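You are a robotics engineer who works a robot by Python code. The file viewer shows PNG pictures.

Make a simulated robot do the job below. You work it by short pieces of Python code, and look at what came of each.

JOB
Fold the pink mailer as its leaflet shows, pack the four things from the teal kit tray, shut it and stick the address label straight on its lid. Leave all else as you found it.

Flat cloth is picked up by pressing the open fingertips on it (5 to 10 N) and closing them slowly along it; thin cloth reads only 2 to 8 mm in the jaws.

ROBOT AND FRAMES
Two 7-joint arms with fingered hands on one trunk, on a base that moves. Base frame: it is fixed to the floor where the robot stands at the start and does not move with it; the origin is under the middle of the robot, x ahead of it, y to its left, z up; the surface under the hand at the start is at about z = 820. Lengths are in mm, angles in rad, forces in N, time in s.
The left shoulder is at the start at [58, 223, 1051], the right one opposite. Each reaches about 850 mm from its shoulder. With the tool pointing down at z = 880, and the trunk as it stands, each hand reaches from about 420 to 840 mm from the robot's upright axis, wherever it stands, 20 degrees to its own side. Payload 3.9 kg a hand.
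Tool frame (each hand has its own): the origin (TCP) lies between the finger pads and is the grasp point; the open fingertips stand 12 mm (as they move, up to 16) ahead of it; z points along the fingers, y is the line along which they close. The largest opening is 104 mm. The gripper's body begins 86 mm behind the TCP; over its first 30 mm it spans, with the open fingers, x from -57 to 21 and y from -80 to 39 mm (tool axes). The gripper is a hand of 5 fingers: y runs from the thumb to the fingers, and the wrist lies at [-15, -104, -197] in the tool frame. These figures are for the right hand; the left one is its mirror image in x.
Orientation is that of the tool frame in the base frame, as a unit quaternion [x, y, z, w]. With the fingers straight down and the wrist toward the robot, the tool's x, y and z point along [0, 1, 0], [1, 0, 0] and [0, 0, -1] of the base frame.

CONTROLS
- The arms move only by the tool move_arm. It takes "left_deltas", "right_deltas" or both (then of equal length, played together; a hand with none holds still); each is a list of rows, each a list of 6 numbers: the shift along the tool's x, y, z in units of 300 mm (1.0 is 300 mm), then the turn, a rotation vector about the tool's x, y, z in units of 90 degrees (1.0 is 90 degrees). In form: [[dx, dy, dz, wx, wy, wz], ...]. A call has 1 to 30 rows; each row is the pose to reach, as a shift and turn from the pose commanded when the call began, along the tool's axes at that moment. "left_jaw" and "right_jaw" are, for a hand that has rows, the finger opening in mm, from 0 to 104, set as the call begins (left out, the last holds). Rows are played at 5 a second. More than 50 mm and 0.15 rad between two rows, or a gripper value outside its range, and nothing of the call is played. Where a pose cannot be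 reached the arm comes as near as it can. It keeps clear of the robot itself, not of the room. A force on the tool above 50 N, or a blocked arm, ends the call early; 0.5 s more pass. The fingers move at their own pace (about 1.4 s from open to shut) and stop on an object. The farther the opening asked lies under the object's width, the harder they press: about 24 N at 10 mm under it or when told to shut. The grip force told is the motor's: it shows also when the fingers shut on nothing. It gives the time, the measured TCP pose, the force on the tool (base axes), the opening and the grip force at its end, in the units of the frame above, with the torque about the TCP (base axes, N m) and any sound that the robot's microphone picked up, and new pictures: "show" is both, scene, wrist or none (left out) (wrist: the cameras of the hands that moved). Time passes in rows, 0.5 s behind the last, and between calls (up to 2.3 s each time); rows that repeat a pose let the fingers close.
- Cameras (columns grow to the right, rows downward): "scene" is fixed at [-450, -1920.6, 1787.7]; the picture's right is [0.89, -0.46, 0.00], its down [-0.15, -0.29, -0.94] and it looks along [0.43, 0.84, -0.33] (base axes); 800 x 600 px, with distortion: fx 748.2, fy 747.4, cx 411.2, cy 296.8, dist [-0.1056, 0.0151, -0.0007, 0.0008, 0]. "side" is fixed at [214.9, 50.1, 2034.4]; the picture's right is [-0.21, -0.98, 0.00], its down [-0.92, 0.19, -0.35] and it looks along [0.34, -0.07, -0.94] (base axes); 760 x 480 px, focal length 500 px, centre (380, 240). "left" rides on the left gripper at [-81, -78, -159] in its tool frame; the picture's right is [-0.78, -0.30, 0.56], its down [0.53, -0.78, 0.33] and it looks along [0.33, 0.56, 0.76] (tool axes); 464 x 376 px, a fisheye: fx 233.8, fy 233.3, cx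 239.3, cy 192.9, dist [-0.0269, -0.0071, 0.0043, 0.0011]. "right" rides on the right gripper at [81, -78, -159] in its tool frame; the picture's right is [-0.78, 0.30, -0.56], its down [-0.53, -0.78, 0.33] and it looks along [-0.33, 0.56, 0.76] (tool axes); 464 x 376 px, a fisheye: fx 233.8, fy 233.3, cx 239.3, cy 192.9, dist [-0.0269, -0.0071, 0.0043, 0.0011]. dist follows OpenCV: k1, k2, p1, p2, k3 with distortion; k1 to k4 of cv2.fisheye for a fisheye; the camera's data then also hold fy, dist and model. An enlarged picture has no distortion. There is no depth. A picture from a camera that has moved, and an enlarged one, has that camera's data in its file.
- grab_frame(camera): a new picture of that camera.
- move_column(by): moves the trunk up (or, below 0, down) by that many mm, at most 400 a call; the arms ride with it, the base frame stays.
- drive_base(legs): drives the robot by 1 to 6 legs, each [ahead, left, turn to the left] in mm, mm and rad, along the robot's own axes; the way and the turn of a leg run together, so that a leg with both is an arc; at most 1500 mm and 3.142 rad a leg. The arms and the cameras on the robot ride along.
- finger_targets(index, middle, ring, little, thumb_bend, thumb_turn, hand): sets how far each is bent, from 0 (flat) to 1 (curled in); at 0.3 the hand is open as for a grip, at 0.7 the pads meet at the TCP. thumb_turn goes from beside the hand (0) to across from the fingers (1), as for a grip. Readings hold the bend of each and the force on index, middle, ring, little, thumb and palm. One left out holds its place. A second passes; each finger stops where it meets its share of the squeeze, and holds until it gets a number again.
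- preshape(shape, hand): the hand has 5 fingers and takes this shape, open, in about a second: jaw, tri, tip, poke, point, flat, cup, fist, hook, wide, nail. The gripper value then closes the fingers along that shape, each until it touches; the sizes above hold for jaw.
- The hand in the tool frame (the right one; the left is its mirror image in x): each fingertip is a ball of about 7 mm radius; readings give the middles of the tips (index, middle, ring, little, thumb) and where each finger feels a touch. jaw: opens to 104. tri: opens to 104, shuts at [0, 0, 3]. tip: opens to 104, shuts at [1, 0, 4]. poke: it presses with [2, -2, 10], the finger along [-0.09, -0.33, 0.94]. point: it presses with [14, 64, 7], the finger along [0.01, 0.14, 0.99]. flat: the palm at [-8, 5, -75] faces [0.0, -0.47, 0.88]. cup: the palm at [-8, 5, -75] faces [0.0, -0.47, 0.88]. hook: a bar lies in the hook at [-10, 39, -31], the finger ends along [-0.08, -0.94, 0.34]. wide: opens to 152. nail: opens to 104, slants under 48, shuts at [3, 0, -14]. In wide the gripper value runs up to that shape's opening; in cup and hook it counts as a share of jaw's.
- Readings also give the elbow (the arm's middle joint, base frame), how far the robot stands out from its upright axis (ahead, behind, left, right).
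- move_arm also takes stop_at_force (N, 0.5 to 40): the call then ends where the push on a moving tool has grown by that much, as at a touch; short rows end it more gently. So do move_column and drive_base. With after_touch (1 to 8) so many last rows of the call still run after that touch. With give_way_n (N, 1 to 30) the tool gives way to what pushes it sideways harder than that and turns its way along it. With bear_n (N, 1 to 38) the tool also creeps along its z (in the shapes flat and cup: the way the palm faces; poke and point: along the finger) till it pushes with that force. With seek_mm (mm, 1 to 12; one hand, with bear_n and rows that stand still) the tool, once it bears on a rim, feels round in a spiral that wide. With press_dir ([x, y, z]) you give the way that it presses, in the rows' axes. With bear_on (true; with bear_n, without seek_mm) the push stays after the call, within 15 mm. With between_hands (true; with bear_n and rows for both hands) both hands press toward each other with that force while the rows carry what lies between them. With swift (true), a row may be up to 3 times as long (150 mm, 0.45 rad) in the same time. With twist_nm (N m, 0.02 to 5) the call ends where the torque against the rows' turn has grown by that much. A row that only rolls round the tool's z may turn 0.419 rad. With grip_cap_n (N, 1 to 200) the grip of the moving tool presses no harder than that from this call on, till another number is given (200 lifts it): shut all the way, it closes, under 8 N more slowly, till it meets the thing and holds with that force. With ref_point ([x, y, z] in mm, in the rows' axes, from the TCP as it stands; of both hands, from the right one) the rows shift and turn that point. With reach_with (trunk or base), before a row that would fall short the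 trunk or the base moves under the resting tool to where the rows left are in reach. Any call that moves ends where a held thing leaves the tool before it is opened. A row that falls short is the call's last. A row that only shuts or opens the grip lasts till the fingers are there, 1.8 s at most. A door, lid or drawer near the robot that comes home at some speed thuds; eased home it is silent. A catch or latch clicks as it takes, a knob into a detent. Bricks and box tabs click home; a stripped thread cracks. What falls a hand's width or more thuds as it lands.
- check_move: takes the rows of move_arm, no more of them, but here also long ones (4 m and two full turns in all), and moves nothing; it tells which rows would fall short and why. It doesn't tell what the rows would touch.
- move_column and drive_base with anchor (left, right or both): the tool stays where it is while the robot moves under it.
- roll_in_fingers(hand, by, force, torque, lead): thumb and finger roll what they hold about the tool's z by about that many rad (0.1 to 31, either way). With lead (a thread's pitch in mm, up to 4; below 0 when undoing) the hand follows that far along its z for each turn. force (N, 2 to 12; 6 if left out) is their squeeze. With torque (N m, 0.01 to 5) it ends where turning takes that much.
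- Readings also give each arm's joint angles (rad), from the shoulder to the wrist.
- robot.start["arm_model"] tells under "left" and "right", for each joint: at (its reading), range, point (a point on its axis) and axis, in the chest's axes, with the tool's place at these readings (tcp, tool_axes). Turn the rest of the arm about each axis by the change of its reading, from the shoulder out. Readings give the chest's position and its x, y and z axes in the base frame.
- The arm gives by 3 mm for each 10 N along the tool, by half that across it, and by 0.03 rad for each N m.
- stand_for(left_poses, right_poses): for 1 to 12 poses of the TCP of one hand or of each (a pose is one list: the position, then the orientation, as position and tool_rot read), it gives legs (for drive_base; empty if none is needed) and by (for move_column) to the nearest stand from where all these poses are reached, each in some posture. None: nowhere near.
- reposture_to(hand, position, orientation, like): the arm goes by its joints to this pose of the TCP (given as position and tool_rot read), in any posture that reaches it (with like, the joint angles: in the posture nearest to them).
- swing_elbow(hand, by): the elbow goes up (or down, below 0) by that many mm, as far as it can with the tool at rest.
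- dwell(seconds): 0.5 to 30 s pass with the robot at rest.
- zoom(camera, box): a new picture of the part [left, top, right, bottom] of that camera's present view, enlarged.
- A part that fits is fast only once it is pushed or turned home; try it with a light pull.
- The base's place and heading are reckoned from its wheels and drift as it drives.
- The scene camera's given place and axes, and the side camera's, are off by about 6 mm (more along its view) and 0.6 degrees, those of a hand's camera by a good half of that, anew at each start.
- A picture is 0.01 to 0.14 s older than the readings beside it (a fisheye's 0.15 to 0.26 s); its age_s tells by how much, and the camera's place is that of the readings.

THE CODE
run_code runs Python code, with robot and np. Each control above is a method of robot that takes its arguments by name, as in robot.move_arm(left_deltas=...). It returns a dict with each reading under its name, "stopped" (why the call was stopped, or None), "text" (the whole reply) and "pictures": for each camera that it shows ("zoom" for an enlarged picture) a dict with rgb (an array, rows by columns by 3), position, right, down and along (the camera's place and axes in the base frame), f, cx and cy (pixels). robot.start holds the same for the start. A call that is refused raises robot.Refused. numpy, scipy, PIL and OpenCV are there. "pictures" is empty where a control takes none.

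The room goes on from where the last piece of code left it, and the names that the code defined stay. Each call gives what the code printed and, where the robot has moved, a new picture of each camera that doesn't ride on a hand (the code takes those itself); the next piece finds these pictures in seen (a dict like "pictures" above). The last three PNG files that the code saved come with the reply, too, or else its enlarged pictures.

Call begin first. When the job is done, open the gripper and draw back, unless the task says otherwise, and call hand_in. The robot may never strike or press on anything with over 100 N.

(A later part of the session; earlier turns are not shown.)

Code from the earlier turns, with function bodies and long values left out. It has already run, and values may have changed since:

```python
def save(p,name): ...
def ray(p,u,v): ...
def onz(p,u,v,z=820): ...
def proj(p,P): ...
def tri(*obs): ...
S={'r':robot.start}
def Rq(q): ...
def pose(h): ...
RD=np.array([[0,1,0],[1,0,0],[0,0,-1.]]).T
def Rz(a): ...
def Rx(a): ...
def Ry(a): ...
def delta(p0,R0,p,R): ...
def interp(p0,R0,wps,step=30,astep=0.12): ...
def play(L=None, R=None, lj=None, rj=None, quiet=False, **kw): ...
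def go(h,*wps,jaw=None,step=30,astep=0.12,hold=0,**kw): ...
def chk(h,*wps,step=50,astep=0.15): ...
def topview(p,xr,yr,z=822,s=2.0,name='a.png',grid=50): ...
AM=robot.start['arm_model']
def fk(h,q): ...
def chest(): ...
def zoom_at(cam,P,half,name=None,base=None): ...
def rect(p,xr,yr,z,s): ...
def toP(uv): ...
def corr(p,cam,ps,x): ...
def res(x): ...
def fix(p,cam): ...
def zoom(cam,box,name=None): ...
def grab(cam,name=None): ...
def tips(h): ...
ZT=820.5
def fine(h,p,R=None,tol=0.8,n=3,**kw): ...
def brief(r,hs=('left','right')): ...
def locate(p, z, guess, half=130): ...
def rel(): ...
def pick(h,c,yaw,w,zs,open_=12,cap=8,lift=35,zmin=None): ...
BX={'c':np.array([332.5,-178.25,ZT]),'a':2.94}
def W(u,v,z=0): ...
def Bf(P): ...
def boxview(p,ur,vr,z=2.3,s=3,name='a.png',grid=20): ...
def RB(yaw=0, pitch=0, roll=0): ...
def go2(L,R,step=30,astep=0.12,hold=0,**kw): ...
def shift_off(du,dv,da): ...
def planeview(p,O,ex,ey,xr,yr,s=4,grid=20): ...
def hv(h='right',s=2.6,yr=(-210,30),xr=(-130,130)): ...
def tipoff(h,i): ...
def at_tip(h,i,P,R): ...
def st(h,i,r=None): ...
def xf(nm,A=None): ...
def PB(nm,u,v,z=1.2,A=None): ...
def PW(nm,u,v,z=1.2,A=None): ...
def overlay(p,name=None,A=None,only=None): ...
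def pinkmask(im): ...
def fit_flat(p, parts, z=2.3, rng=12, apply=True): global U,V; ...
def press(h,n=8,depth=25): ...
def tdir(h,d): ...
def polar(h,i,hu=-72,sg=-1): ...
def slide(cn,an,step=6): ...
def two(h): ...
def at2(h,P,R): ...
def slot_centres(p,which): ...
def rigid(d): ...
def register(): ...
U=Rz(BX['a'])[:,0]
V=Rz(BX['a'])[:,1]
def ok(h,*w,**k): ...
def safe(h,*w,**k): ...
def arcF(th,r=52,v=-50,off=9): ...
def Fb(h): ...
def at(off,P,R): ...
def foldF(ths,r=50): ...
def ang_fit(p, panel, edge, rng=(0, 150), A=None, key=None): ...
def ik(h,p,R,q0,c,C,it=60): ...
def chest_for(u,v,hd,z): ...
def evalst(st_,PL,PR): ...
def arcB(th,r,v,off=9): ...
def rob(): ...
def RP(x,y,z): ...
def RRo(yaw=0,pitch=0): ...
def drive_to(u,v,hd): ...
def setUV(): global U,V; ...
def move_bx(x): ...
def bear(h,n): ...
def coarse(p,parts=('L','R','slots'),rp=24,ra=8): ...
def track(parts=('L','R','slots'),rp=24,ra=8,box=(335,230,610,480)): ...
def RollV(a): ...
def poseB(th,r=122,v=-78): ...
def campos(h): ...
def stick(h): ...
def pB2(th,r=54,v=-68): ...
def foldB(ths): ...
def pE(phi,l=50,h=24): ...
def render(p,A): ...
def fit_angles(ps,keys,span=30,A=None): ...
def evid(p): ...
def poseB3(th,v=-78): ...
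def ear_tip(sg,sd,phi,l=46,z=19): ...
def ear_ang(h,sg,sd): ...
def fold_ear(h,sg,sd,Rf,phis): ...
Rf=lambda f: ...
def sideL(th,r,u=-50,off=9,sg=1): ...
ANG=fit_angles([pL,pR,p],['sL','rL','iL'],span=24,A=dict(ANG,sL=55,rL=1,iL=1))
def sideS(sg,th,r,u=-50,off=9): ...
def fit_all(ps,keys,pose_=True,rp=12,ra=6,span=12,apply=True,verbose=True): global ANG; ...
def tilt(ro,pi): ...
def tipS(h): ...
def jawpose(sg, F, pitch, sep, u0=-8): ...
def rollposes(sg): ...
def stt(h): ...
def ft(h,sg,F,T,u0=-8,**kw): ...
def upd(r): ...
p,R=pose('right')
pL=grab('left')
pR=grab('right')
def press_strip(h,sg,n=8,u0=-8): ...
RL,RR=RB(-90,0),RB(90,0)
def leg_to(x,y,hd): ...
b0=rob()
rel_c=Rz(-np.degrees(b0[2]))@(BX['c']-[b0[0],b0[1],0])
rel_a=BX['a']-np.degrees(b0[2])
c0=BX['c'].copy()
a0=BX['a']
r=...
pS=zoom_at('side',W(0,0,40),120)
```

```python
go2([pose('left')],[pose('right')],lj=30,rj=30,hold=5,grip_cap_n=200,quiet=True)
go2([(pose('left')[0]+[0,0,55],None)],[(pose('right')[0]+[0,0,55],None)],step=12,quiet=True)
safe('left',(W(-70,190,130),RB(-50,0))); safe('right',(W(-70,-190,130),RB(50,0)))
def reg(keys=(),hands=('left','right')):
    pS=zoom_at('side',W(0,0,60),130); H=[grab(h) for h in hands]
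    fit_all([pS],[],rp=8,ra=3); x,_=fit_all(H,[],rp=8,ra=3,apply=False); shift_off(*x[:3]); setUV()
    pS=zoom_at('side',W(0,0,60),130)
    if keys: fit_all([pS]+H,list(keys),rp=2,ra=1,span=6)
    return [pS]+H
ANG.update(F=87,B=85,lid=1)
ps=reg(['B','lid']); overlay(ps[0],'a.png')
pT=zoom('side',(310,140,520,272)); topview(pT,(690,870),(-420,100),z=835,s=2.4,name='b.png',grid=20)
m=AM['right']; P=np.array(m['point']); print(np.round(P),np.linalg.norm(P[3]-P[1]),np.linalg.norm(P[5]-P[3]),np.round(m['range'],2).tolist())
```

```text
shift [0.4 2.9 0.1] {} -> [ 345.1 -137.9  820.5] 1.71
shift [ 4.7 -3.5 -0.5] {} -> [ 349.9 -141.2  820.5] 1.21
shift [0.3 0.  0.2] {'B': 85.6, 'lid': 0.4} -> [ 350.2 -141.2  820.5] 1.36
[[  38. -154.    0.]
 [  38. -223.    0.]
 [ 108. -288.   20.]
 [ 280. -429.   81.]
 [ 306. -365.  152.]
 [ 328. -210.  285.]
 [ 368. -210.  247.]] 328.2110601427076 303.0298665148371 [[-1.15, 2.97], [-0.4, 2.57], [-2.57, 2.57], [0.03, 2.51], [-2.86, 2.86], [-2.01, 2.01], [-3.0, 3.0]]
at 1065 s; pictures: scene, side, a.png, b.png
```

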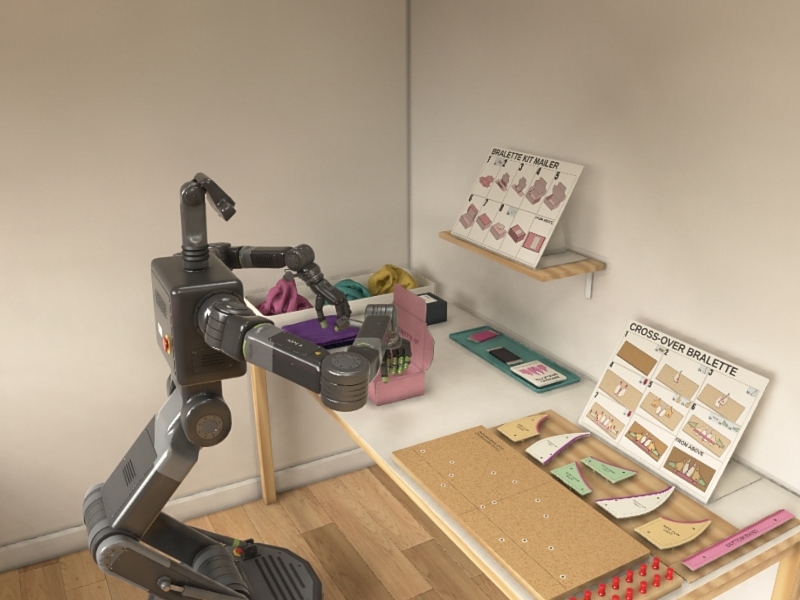

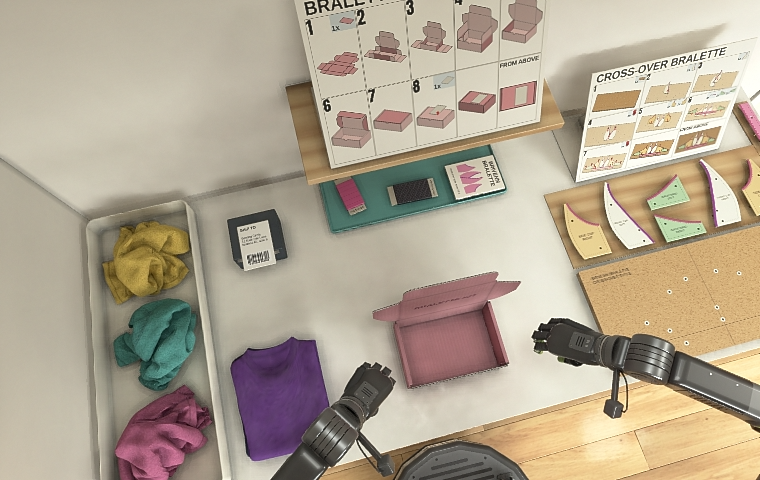

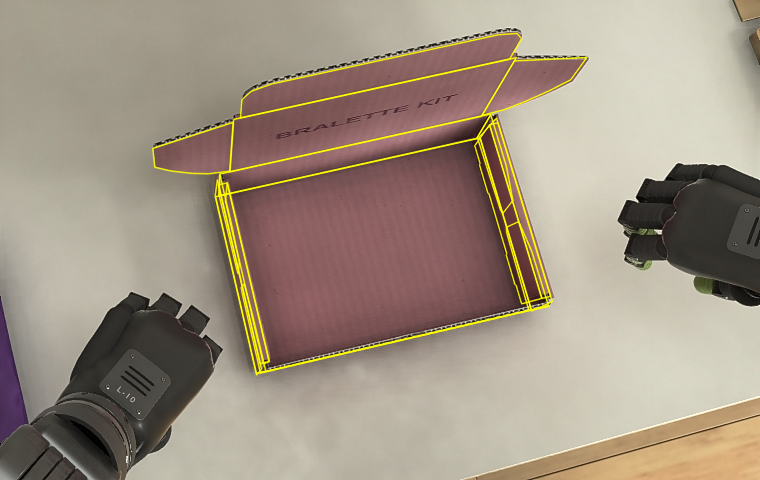

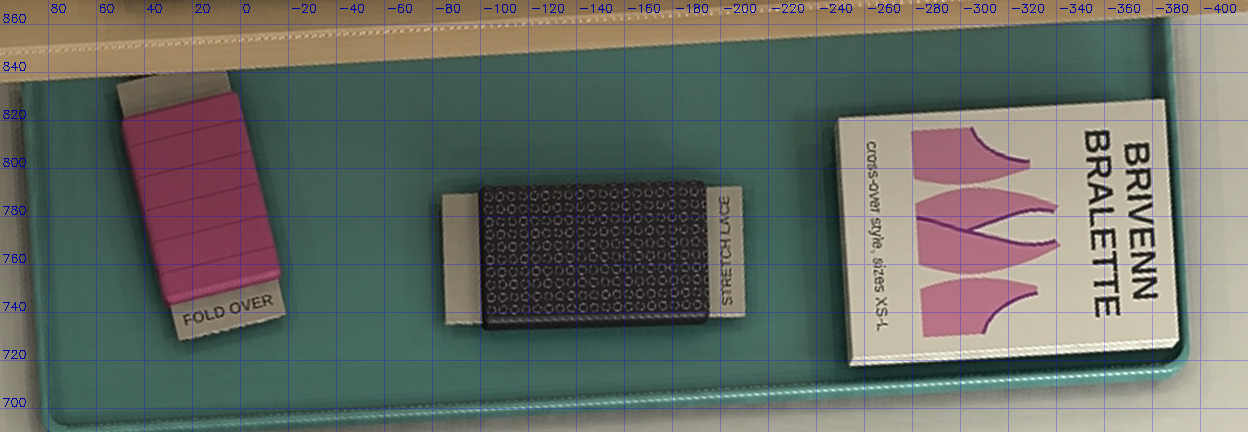

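```python
def chestW(x,y,hd,z):
    t=(z-1056)/119; pit=9.7-7.2*t; fx=23-41*t; Rr=Rz(hd); return np.array([x,y,0])+Rr@[fx,0,z],Rr@Ry(pit)
def evalW(s_,h,PP,q0=None):
    c,C=chestW(*s_); q=np.array(q0 if q0 is not None else [1.3,0.9,-1.2,1.8,1.1,-1.3,0.5]); out=[]
    for p,R in PP:
        q,e,mg,pts=ik(h,np.array(p,float),R,q,c,C); out.append((round(mg,2) if e<4 else -round(e),np.round(pts[3]).astype(int).tolist()))
    return out
PP=[([560,-440,900],RD),([770,-317,880],RD),([770,-317,840],RD),([765,-147,870],RD),([765,-147,832],RD),([350,-141,930],RD),([350,-141,835],RD),([352,-180,930],Rz(90)@RD),([352,-180,840],Rz(90)@RD)]
for s_ in [(0,-250,25,1075),(0,-250,25,1130),(0,-250,25,1175),(10,-230,30,1130),(0,-290,30,1130),(0,-290,35,1175)]:
    print(s_,evalW(s_,'right',PP))
PPl=[([770,16,880],Rz(-75.5)@RD),([785,16,834],Rz(-75.5)@RD),([785,16,834],Ry(-12)@Rz(-75.5)@RD),([350,-96,930],Ry(-12)@Rz(-90)@RD),([350,-96,840],Ry(-12)@Rz(-90)@RD)]
for s_ in [(0,-50,-25,1075),(0,-50,-30,1130),(0,-30,-35,1130)]:
    print(s_,evalW(s_,'left',PPl))
print(S['r']['stands out'],S['r']['chest position'])
```

```text
(0, -250, 25, 1075) [(0.29, [303, -716, 1070]), (0.66, [449, -534, 1013]), (0.73, [445, -536, 998]), (0.66, [465, -389, 1021]), (0.72, [462, -390, 1004]), (0.22, [421, -378, 1236]), (0.21, [436, -336, 1185]), (0.14, [426, -582, 1139]), (0.12, [437, -576, 1082])]
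(0, -250, 25, 1130) [(0.35, [300, -715, 1113]), (0.8, [434, -526, 1053]), (0.88, [430, -523, 1038]), (0.68, [441, -371, 1062]), (0.62, [436, -365, 1046]), (0.25, [429, -372, 1234]), (0.31, [439, -346, 1168]), (0.18, [419, -581, 1163]), (0.23, [423, -575, 1102])]
(0, -250, 25, 1175) [(0.42, [300, -711, 1144]), (0.93, [421, -512, 1087]), (0.9, [418, -504, 1071]), (0.36, [413, -334, 1103]), (0.16, [400, -307, 1095]), (0.29, [430, -378, 1219]), (0.34, [430, -364, 1154]), (0.25, [411, -580, 1179]), (0.34, [409, -573, 1120])]
(10, -230, 30, 1130) [(0.26, [290, -702, 1155]), (0.78, [444, -537, 1054]), (0.86, [441, -535, 1040]), (0.71, [470, -397, 1045]), (0.78, [465, -394, 1030]), (0.11, [454, -345, 1240]), (0.17, [467, -319, 1160]), (0.04, [429, -580, 1151]), (0.1, [432, -574, 1099])]
(0, -290, 30, 1130) [(0.29, [334, -732, 1117]), (0.76, [452, -546, 1054]), (0.84, [449, -544, 1039]), (0.68, [453, -383, 1062]), (0.63, [448, -377, 1047]), (0.33, [436, -366, 1234]), (0.37, [442, -341, 1170]), (0.19, [450, -573, 1166]), (0.24, [453, -568, 1103])]
(0, -290, 35, 1175) [(0.31, [341, -724, 1175]), (0.87, [450, -545, 1090]), (0.95, [447, -539, 1075]), (0.66, [451, -380, 1089]), (0.56, [443, -368, 1075]), (0.27, [451, -356, 1225]), (0.31, [450, -343, 1155]), (0.19, [454, -571, 1175]), (0.29, [452, -563, 1121])]
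(0, -50, -25, 1075) [(0.54, [465, 189, 1042]), (0.2, [470, 141, 1041]), (0.81, [449, 227, 1004]), (-14, [433, 283, 1058]), (-24, [419, 295, 1007])]
(0, -50, -30, 1130) [(0.5, [461, 182, 1077]), (-9, [463, 145, 1063]), (-1312, [129, -34, 1414]), (-985, [130, -36, 1413]), (-1011, [128, -32, 1415])]
(0, -30, -35, 1130) [(0.68, [470, 214, 1071]), (0.4, [476, 171, 1060]), (0.86, [455, 241, 1043]), (-42, [443, 283, 1073]), (-12, [426, 294, 1031])]
[492.0, 375.0, 582.0, 584.0] [-165.5, -153.9, 1172.7]
at 1065 s; pictures: none, as the robot has not moved
```

```python
safe('left',(RP(380,300,1040),RRo(-20,0)),(RP(340,350,1080),RRo(-10,0)))
safe('right',(RP(420,-330,1000),RRo(20,0)),(RP(400,-420,1010),RRo(-10,0)))
upd(robot.preshape(shape='tri',hand='right'))
r=leg_to(-60,-230,20); r=leg_to(0,-262,28)
r=upd(robot.move_column(by=-60)); print(r['chest position'],r['stopped'],pose('right')[0],pose('left')[0],r['right_elbow'])
Rb=Rz(3)@RD@Rx(-1)
safe('right',(np.array([600,-420,930]),Rb),(np.array([700,-340,895]),Rb),jaw=104); print(S['r']['right_elbow'])
pR=zoom_at('right',[770,-317,841],110,'a.png'); print(locate(pR,841,(770,-317)))
pT=zoom('side',(400,120,560,220),'b.png')
```

```text
robot [ -57.5   -227.5      0.366] None
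robot [   1.3  -267.      0.48] None
[-2.1, -266.8, 1108.2] None [ 546.4 -455.6  949.9] [ 134.2  204.6 1022.3] [272.8, -744.6, 1148.7]
[414.3, -588.5, 1000.9]
(array([ 767.799, -316.595]), np.float64(-86.55944233795479), np.float64(1.006513900238964), 171)
at 1083 s; pictures: scene, side, a.png, b.png
```

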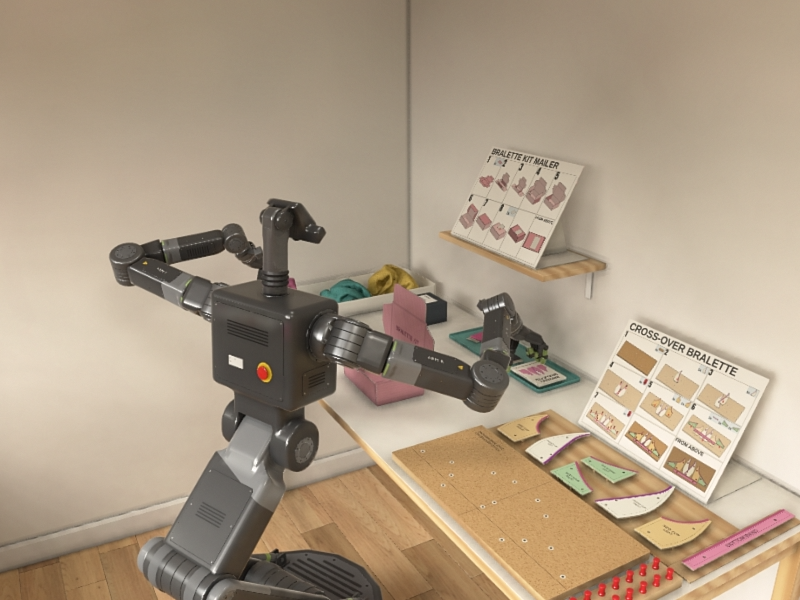

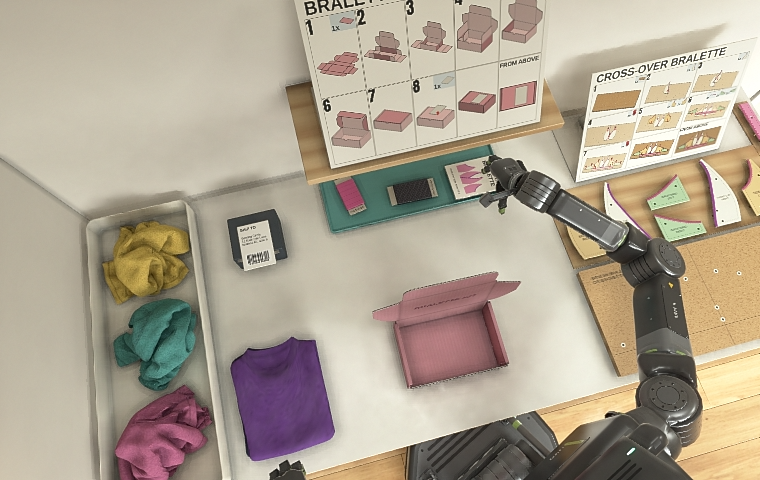

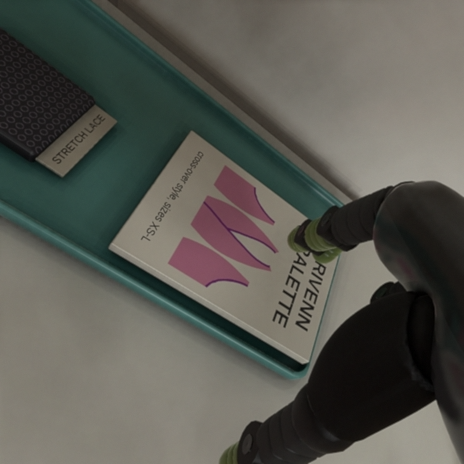

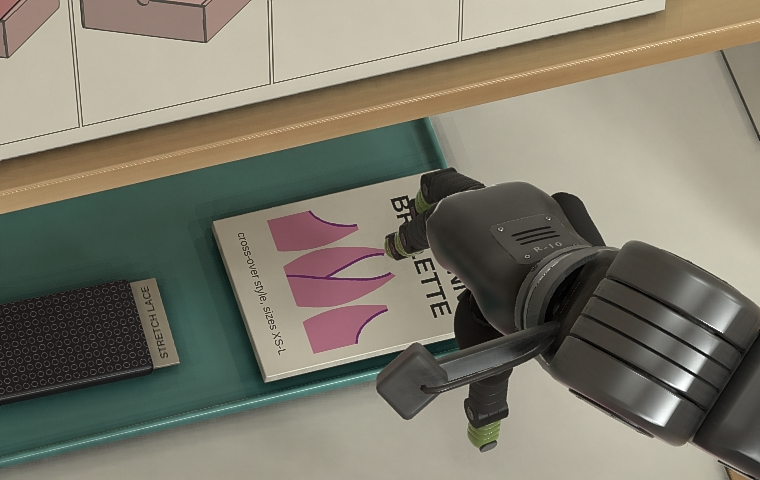

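```python
Rb=Rz(3.4)@RD@Rx(-1)
safe('right',(np.array([767,-316,872]),Rb)); fine('right',np.array([767,-316,870]),Rb)
for z in (841,842.5): print(z,locate(zoom_at('right',[770,-317,841],120),z,(770,-317)))
c,a,s,n=locate(zoom_at('right',[770,-317,841],120,'a.png'),842,(770,-317))
T=tips('right'); print(np.round(T,1),S['r']['right_fingertips'])
topview(zoom_at('right',[770,-317,841],120),(690,860),(-400,-230),z=842,s=4,name='b.png',grid=10)
```

```text
right fine err [-1.2 -1.5  1. ]
841 (array([ 768.374, -315.942]), np.float64(-86.50282445589008), np.float64(1.0050608940137218), 124)
842.5 (array([ 767.653, -315.292]), np.float64(-86.50903494726658), np.float64(0.9968680928937215), 116)
[[ 819.9 -306.   868.7]
 [ 825.3 -322.5  868. ]
 [ 759.4 -342.3  925.9]
 [ 758.9 -353.7  933.8]
 [ 705.3 -321.1  869.1]] [[8.4, 54.6, 3.2], [-8.3, 59.1, 4.0], [-24.7, -6.9, -54.9], [-36.1, -7.9, -62.7], [-0.2, -60.6, 0.9]]
at 1094 s; pictures: scene, side, a.png, b.png
```

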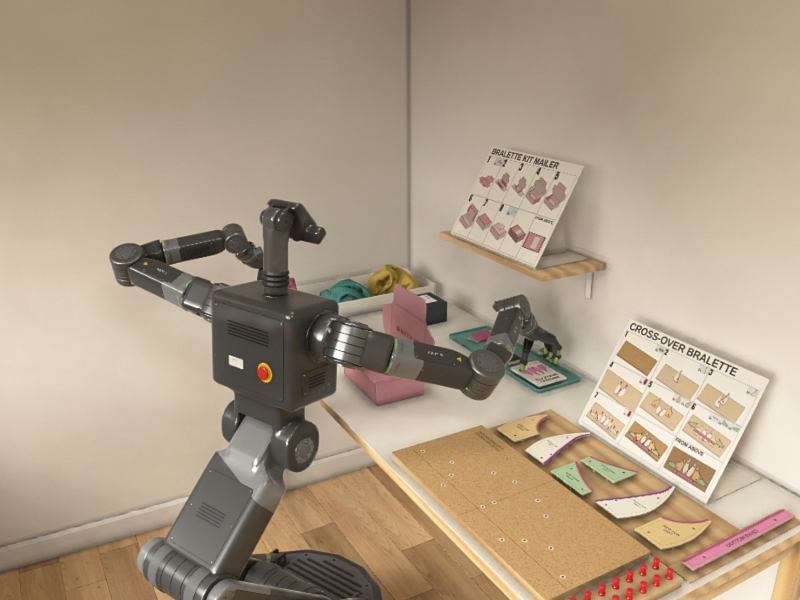

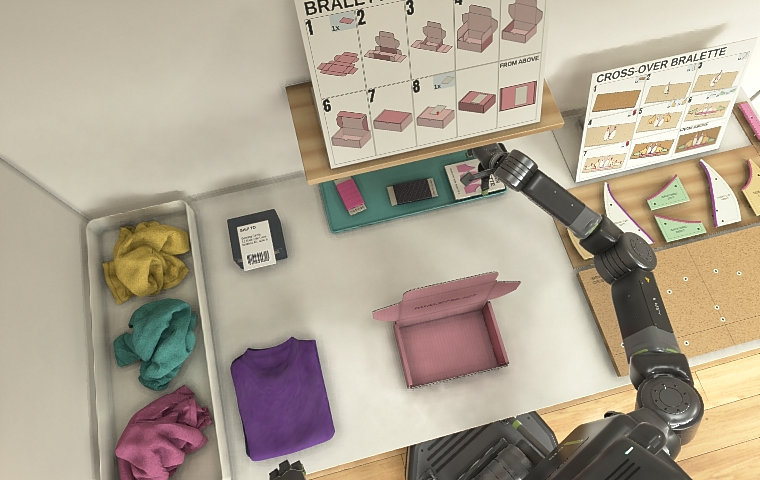

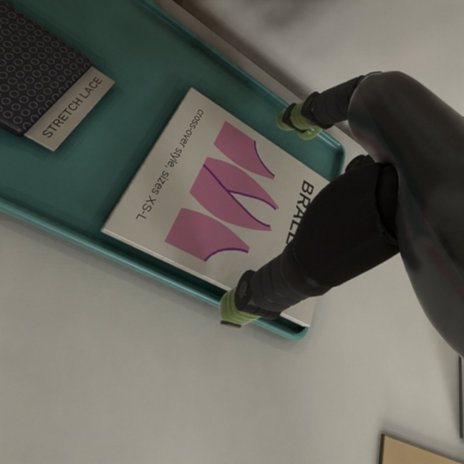

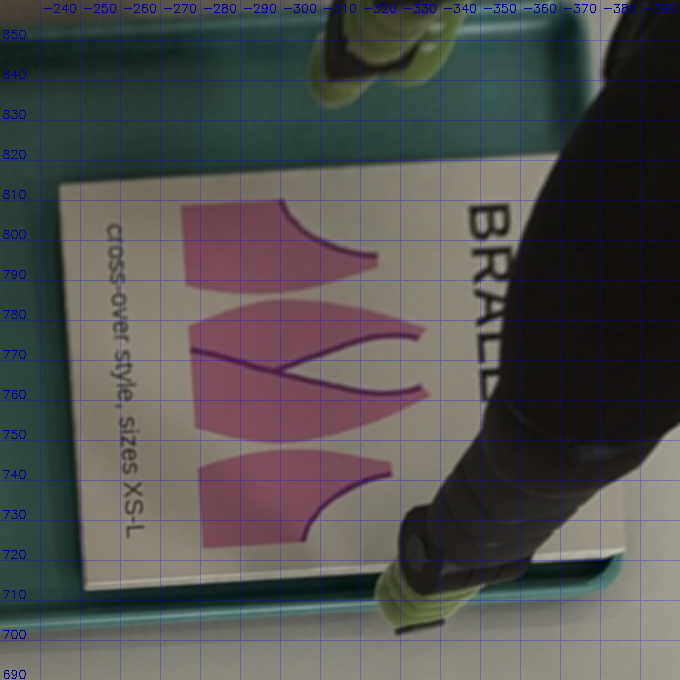

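```python
def sw(h):
    r=S['r']; print(h,'p',np.round(pose(h)[0],1),'w',r[h+'_width'],'g',r[h+'_grip_force'],'F',np.round(r.get(h+'_mean force',r[h+'_force']),1),'ff',r[h+'_finger forces'],'tipz',np.round(tips(h)[[0,1,4],2],1),(r['stopped'] or '')[:40])
fine('right',np.array([770.5,-315.3,860]),Rb)
r=go('right',(np.array([770.5,-315.3,839]),Rb),step=2,stop_at_force=1.5,quiet=True); sw('right'); print(r.get('right_touch'))
zoom_at('right',[770,-317,841],120,'a.png'); print(locate(zoom_at('right',[770,-317,841],120),842,(770,-317)))
```

```text
right fine err [-0.5 -0.5 -1.1]
right p [ 772.  -315.   841.6] w 100.9 g 0.1 F [-0.1 -0.1  1.2] ff [0.0, 0.1, 0.1, 0.0, 0.9, 0.1] tipz [839.7 838.7 838.9] stopped in row 10 (right hand): the forc
[None, None, None, None, [-1.0, -57.2, 5.7]]
(array([ 770.603, -316.466]), np.float64(-86.97989696841405), np.float64(1.0055971904020262), 97)
at 1102 s; pictures: scene, side, a.png
```

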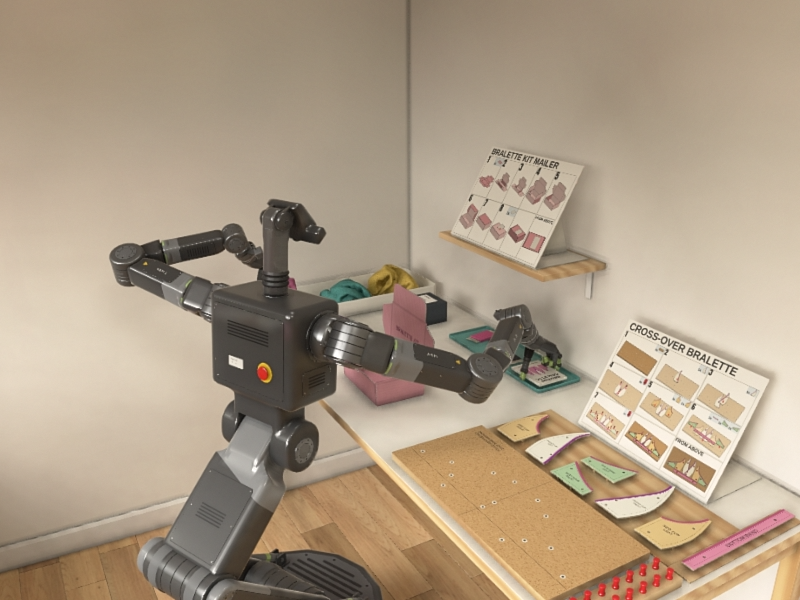

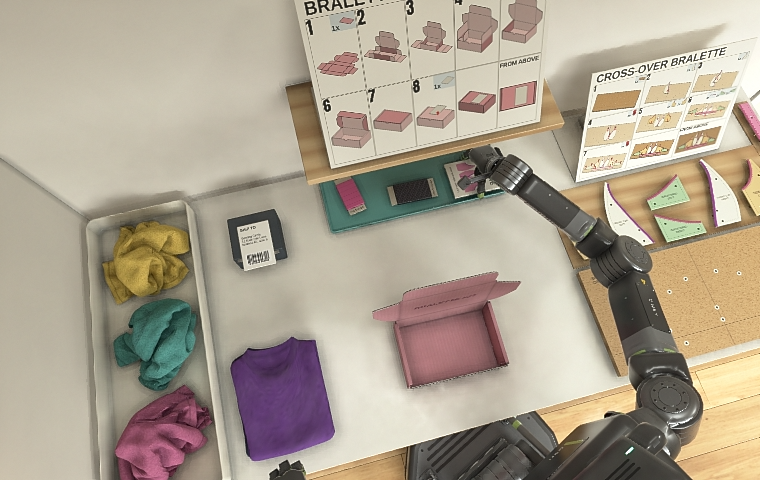

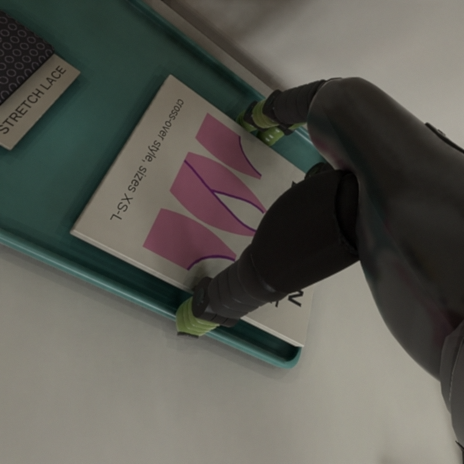

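```python
p,R=pose('right'); r=go('right',p-[0,0,0.5],jaw=85,hold=7,grip_cap_n=7,quiet=True); sw('right'); print(r.get('right_touch'))
p,R=pose('right'); r=go('right',p+[0,0,14],step=2,hold=2,quiet=True); sw('right'); print(r.get('right_touch'))
pR=zoom_at('right',[770,-317,855],120,'a.png'); print(locate(pR,856,(770,-317)))
zoom_at('scene',[770,-317,850],60,'b.png')
```

```text
right p [ 771.7 -315.2  841.7] w 94.6 g 7.1 F [0.6 0.4 2.5] ff [5.7, 3.6, 0.0, 0.0, 9.0, 0.0] tipz [839.8 838.6 838.2] 
[[9.0, 49.2, -1.1], [-7.7, 49.4, 4.2], None, None, [-0.2, -51.7, -1.9]]
right p [ 771.9 -314.6  855.4] w 94.5 g 6.3 F [ 0.2  0.5 -0.8] ff [5.5, 3.4, 0.0, 0.1, 8.5, 0.0] tipz [853.5 852.4 851.5] 
[[9.0, 49.5, 0.2], [-7.3, 49.4, 2.8], None, None, [0.1, -50.8, -2.7]]
(array([ 768.672, -317.02 ]), np.float64(-86.80313705984445), np.float64(1.0048632301743217), 113)
at 1106 s; pictures: scene, side, a.png, b.png
```

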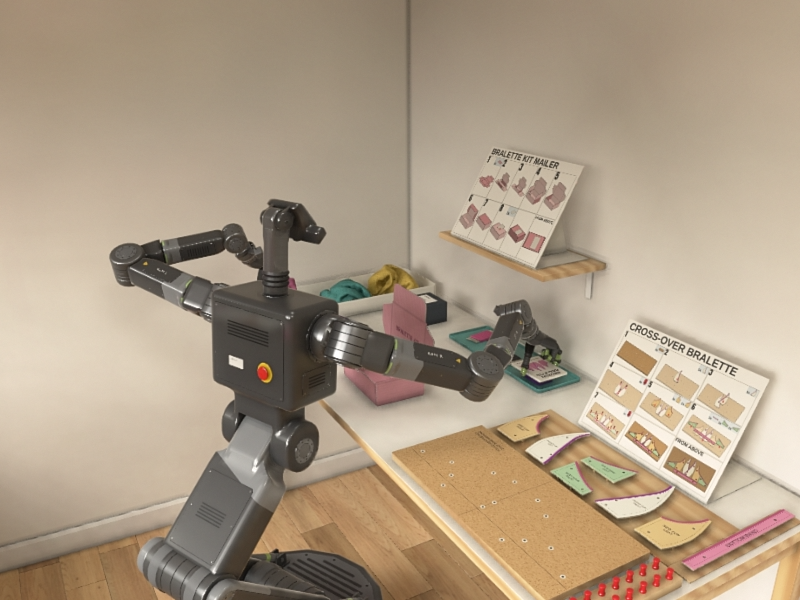

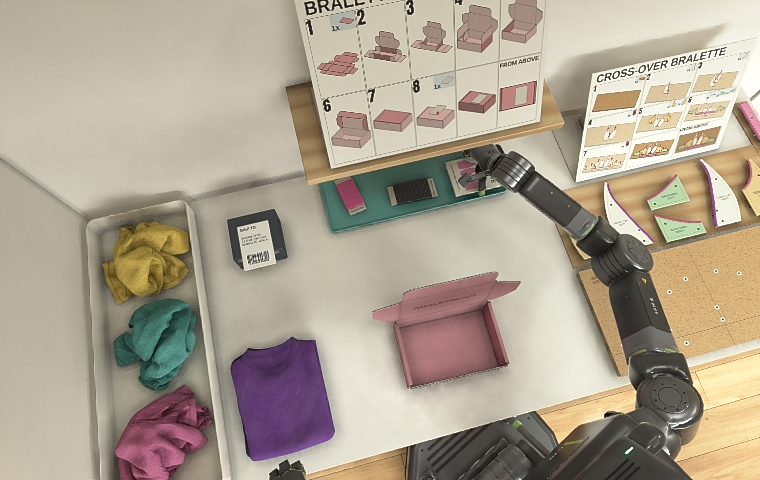

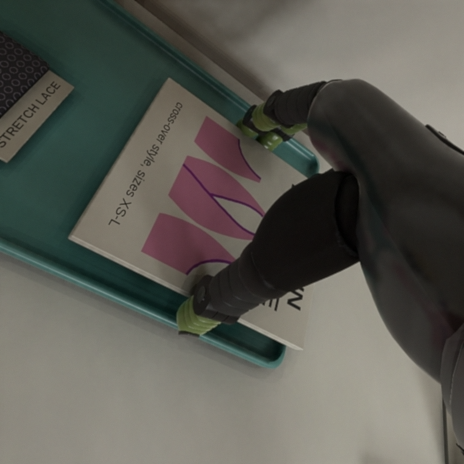

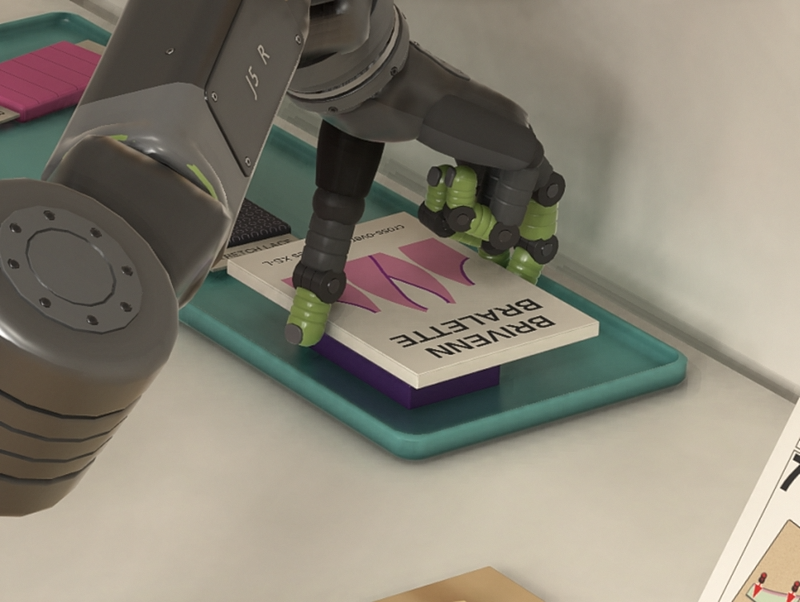

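```python
p,R=pose('right')
safe('right',p+[0,0,20],np.array([660,-370,880]),step=8); sw('right')
safe('right',(np.array([560,-420,885]),Rz(12)@R),(np.array([530,-425,885]),Rz(20)@R),step=10,astep=0.04); sw('right')
r=upd(robot.move_column(by=60,anchor='right')); print(r['stopped']); sw('right')
r=leg_to(-90,-225,22); sw('right'); r=leg_to(-150,-152,1.3); sw('right'); print(pose('left')[0])
zoom_at('scene',pose('right')[0],90,'b.png')
```

```text
right p [ 658.3 -370.7  881.8] w 92.4 g 7.2 F [ 0.7  0.5 -1.2] ff [5.5, 3.1, 0.0, 0.0, 8.2, 0.0] tipz [879.9 878.7 877.9] 
right p [ 529.2 -423.9  887.2] w 97.3 g 7.2 F [ 0.4  0.  -1. ] ff [5.5, 2.6, 0.0, 0.0, 7.7, 0.1] tipz [883.4 883.6 884.2] 
None
right p [ 529.1 -423.7  884.7] w 92.5 g 7.4 F [ 0.9  0.4 -0.5] ff [5.6, 2.4, 0.1, 0.1, 7.8, 0.0] tipz [880.9 881.1 881.8] 
robot [ -88.8   -223.       0.389] None
right p [ 420.3 -431.3  885.7] w 96.8 g 7.6 F [-0.2  0.1 -1.6] ff [5.4, 2.6, 0.0, 0.0, 7.6, 0.0] tipz [882.2 882.5 882.5] 
robot [-155.4  -153.1     0.02] None
right p [ 248.7 -530.4  885.2] w 96.6 g 6.9 F [ 0.5 -0.6 -0.1] ff [5.3, 2.5, 0.0, 0.1, 7.5, 0.1] tipz [881.6 881.9 882.1] 
[ 177.1  209.2 1080.8]
at 1120 s; pictures: scene, side, b.png
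```

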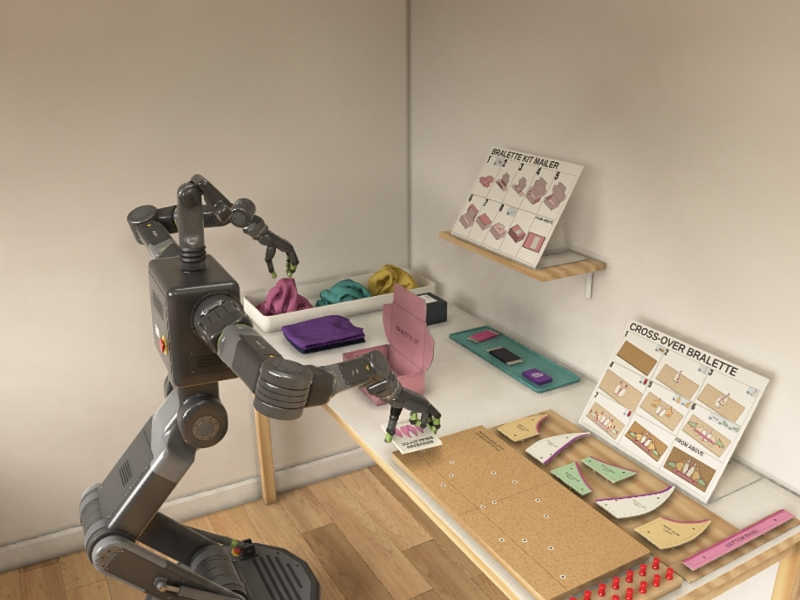

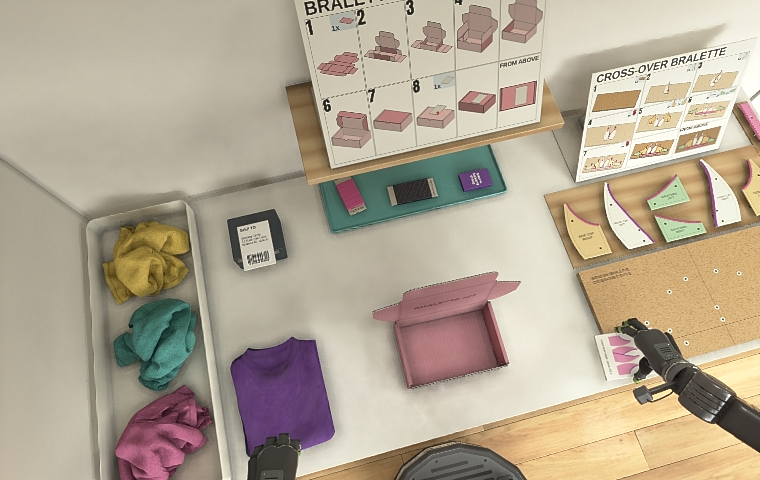

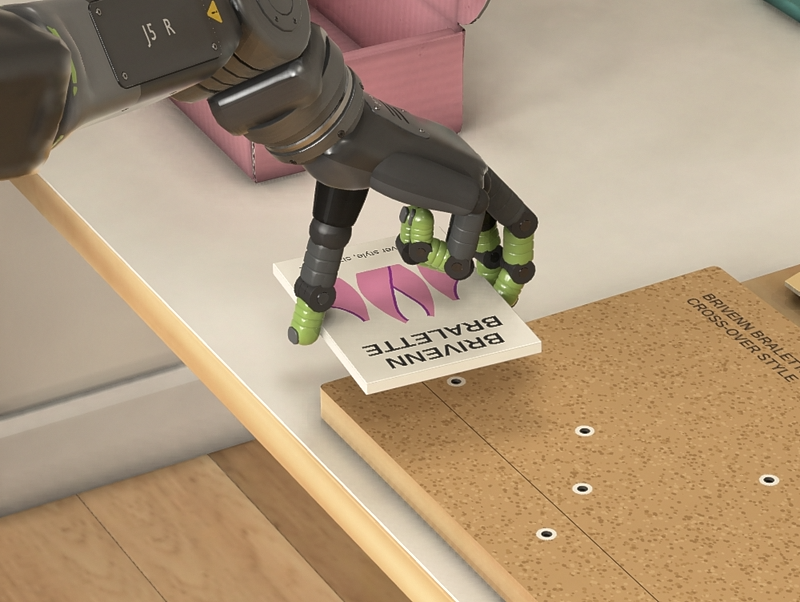

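```python
Rp=RB(0,0)@Rx(-1)
safe('left',(W(-90,260,150),RB(-40,0)))
safe('right',(W(-60,-300,100),Rp),(W(-40,-190,100),Rp),step=12); sw('right')
ps=reg()
safe('right',(W(-15,-20,100),Rp),(W(-3,0,98),Rp),step=12); sw('right')
p,R=pose('right'); pR=zoom_at('right',p,130); c,a,s,n=locate(pR,p[2]+1,p[:2]); print(Bf([c[0],c[1],p[2]]),a-BX['a'],s,n,Bf(p))
overlay(grab('right'),'a.png'); overlay(zoom_at('left',W(0,0,50),130),'b.png'); overlay(zoom_at('side',W(0,0,50),100),'c.png')
```

```text
right p [ 314.4 -331.6  920.6] w 92.7 g 6.5 F [ 0.4 -0.2  0. ] ff [5.4, 2.4, 0.0, 0.1, 7.5, 0.1] tipz [917.1 917.4 917.6] 
shift [ 0.2 -0.4  0. ] {} -> [ 350.4 -141.6  820.5] 1.36
shift [-1.2  0.  -0.7] {} -> [ 349.1 -141.6  820.5] 0.7
right p [ 346.5 -141.3  918. ] w 97.4 g 6.9 F [ 1.1 -0.4 -0.7] ff [5.3, 2.5, 0.0, 0.0, 7.5, 0.0] tipz [914.3 914.7 914.8] 
[-5.922 -1.608 97.5  ] -89.01758007068385 0.9991391471915245 101 [-2.645  0.35  97.5  ]
at 1131 s; pictures: scene, side, a.png, b.png, c.png
```

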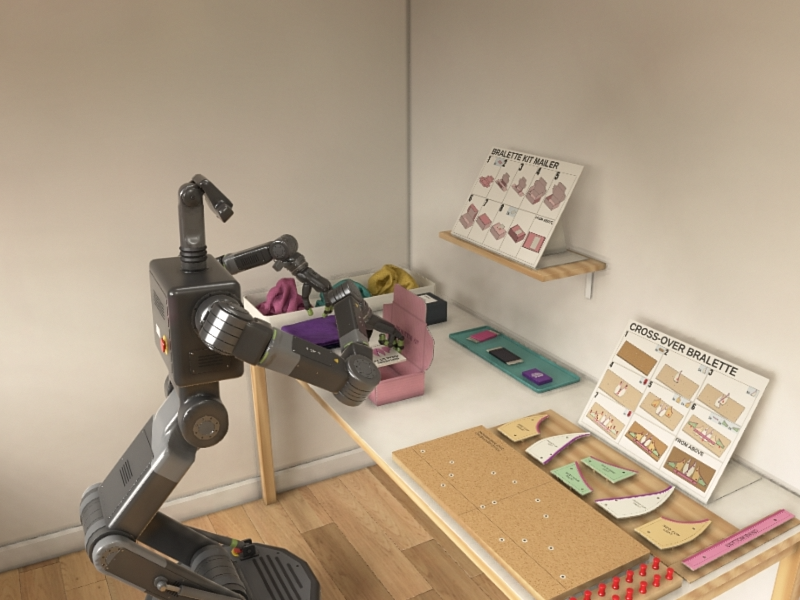

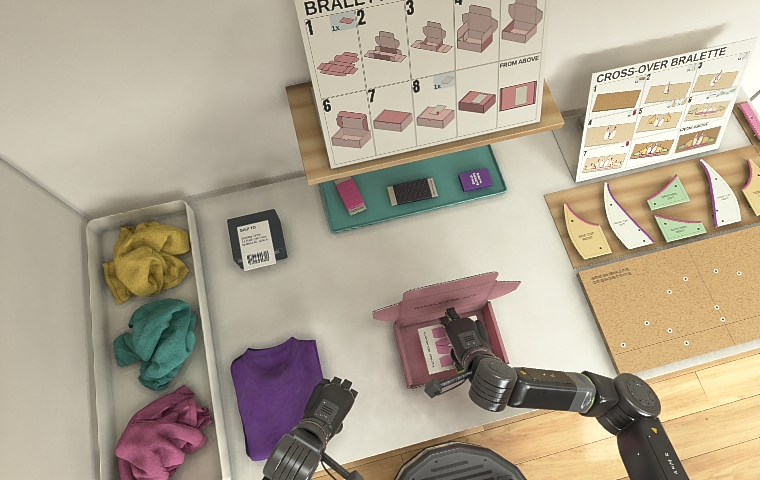

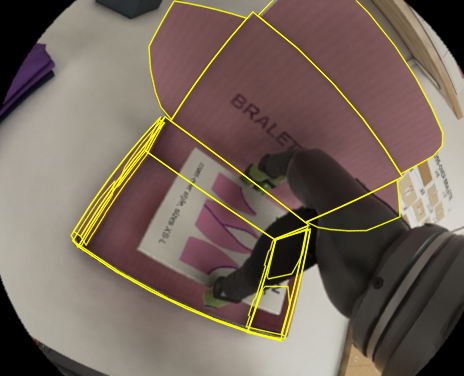

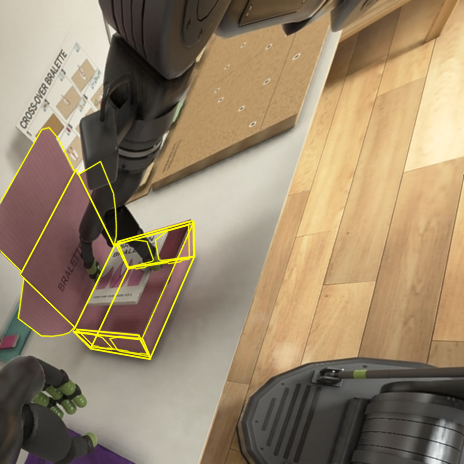

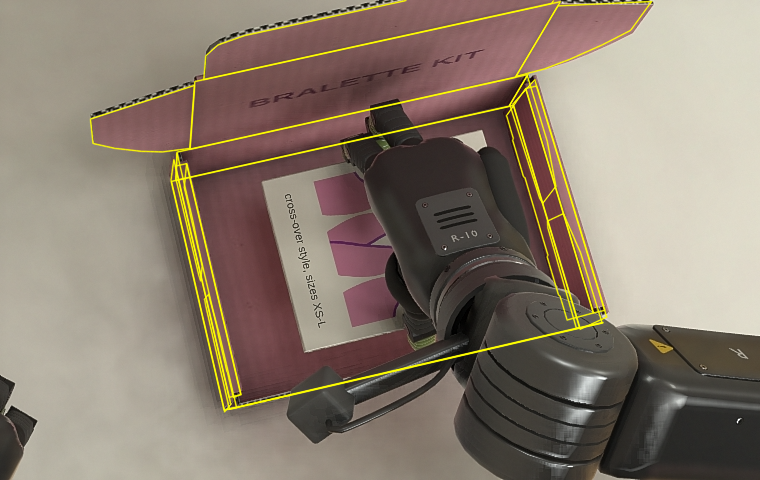

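```python
Rp=RB(-1,0)@Rx(-1)
fine('right',W(0,0,88),Rp)
r=go('right',(W(0,0,10),Rp),step=3,stop_at_force=1.8,quiet=True); sw('right'); print(Bf(pose('right')[0]))
overlay(grab('right'),'a.png'); overlay(zoom_at('side',W(0,0,50),100),'c.png')
```

```text
right fine err [ 0.3  1.1 -0.1]
right p [ 347.2 -139.6  834. ] w 92.7 g 7.2 F [-0.4  0.5 -0.1] ff [5.3, 3.5, 0.1, 0.0, 7.7, 0.0] tipz [830.4 830.6 830.8] stopped in row 26 (right hand): the forc
[-1.924  2.041 13.5  ]
at 1139 s; pictures: scene, side, a.png, c.png
```

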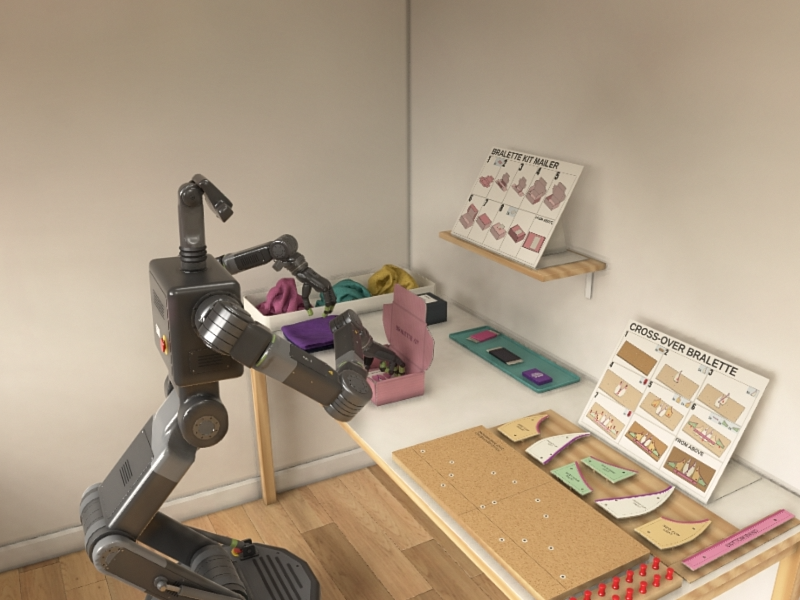

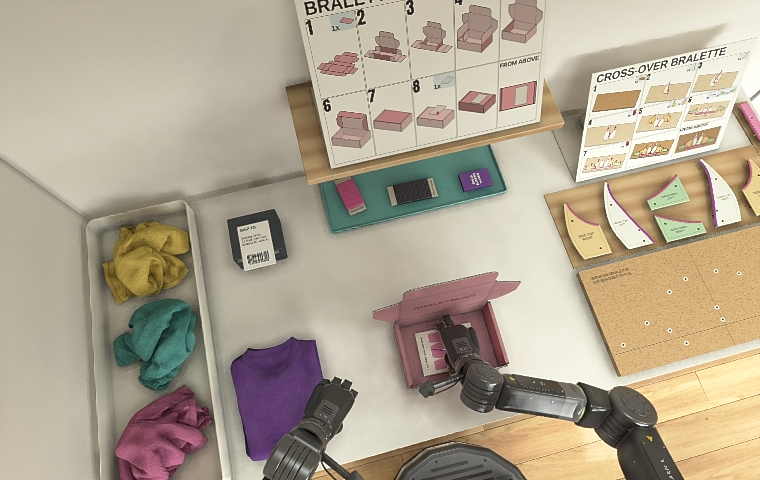

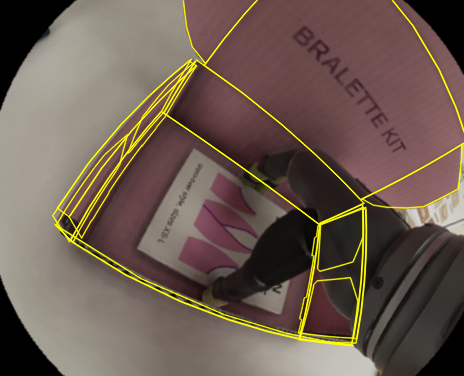

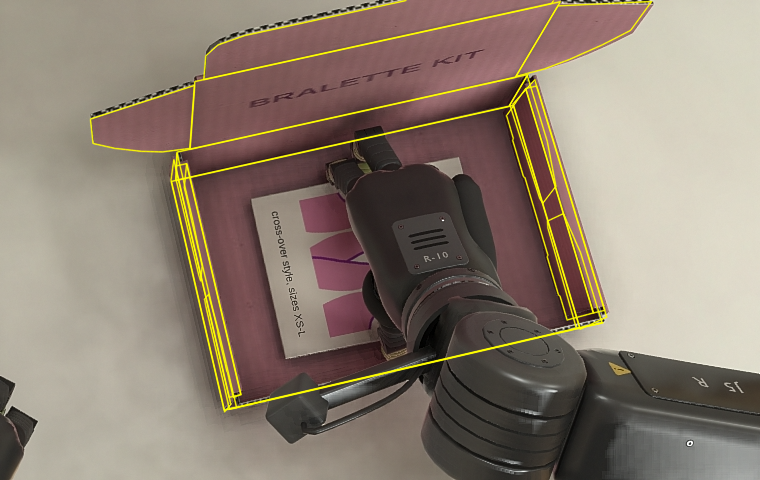

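```python
p,R=pose('right'); r=go('right',p+U*1.5+[0,0,0.5],jaw=104,hold=6,quiet=True); sw('right')
p,R=pose('right'); r=go('right',p+[0,0,14],step=2,quiet=True); sw('right')
p,R=pose('right'); r=go('right',p,jaw=70,hold=4,grip_cap_n=200,quiet=True); sw('right')
safe('right',W(-2,0,110),step=12); safe('right',(W(-60,-280,130),RB(10,0)))
pS=zoom_at('side',W(0,0,30),90); fit_all([pS],[],rp=4,ra=2,apply=False); overlay(pS,'c.png')
```

```text
right p [ 349.9 -141.3  834.6] w 103.9 g 0.2 F [ 0.3 -0.1  0.2] ff [0.0, 1.4, 0.0, 0.0, 2.0, 0.0] tipz [832.4 831.7 832.5] 
right p [ 349.6 -140.6  848.2] w 103.8 g 0.0 F [0.7 0.7 0. ] ff [0.0, 0.8, 0.0, 0.1, 1.1, 0.0] tipz [846.  844.4 847.5] 
right p [ 349.4 -140.7  848.2] w 70.1 g 0.0 F [-0.2 -0.1  0.1] ff [0.0, 0.1, 0.0, 0.0, 0.1, 0.0] tipz [845.3 844.6 844.8] 
shift [-2.4 -1.8  2.1] {} -> [ 346.8 -143.5  820.5] 2.76
at 1149 s; pictures: scene, side, c.png
```

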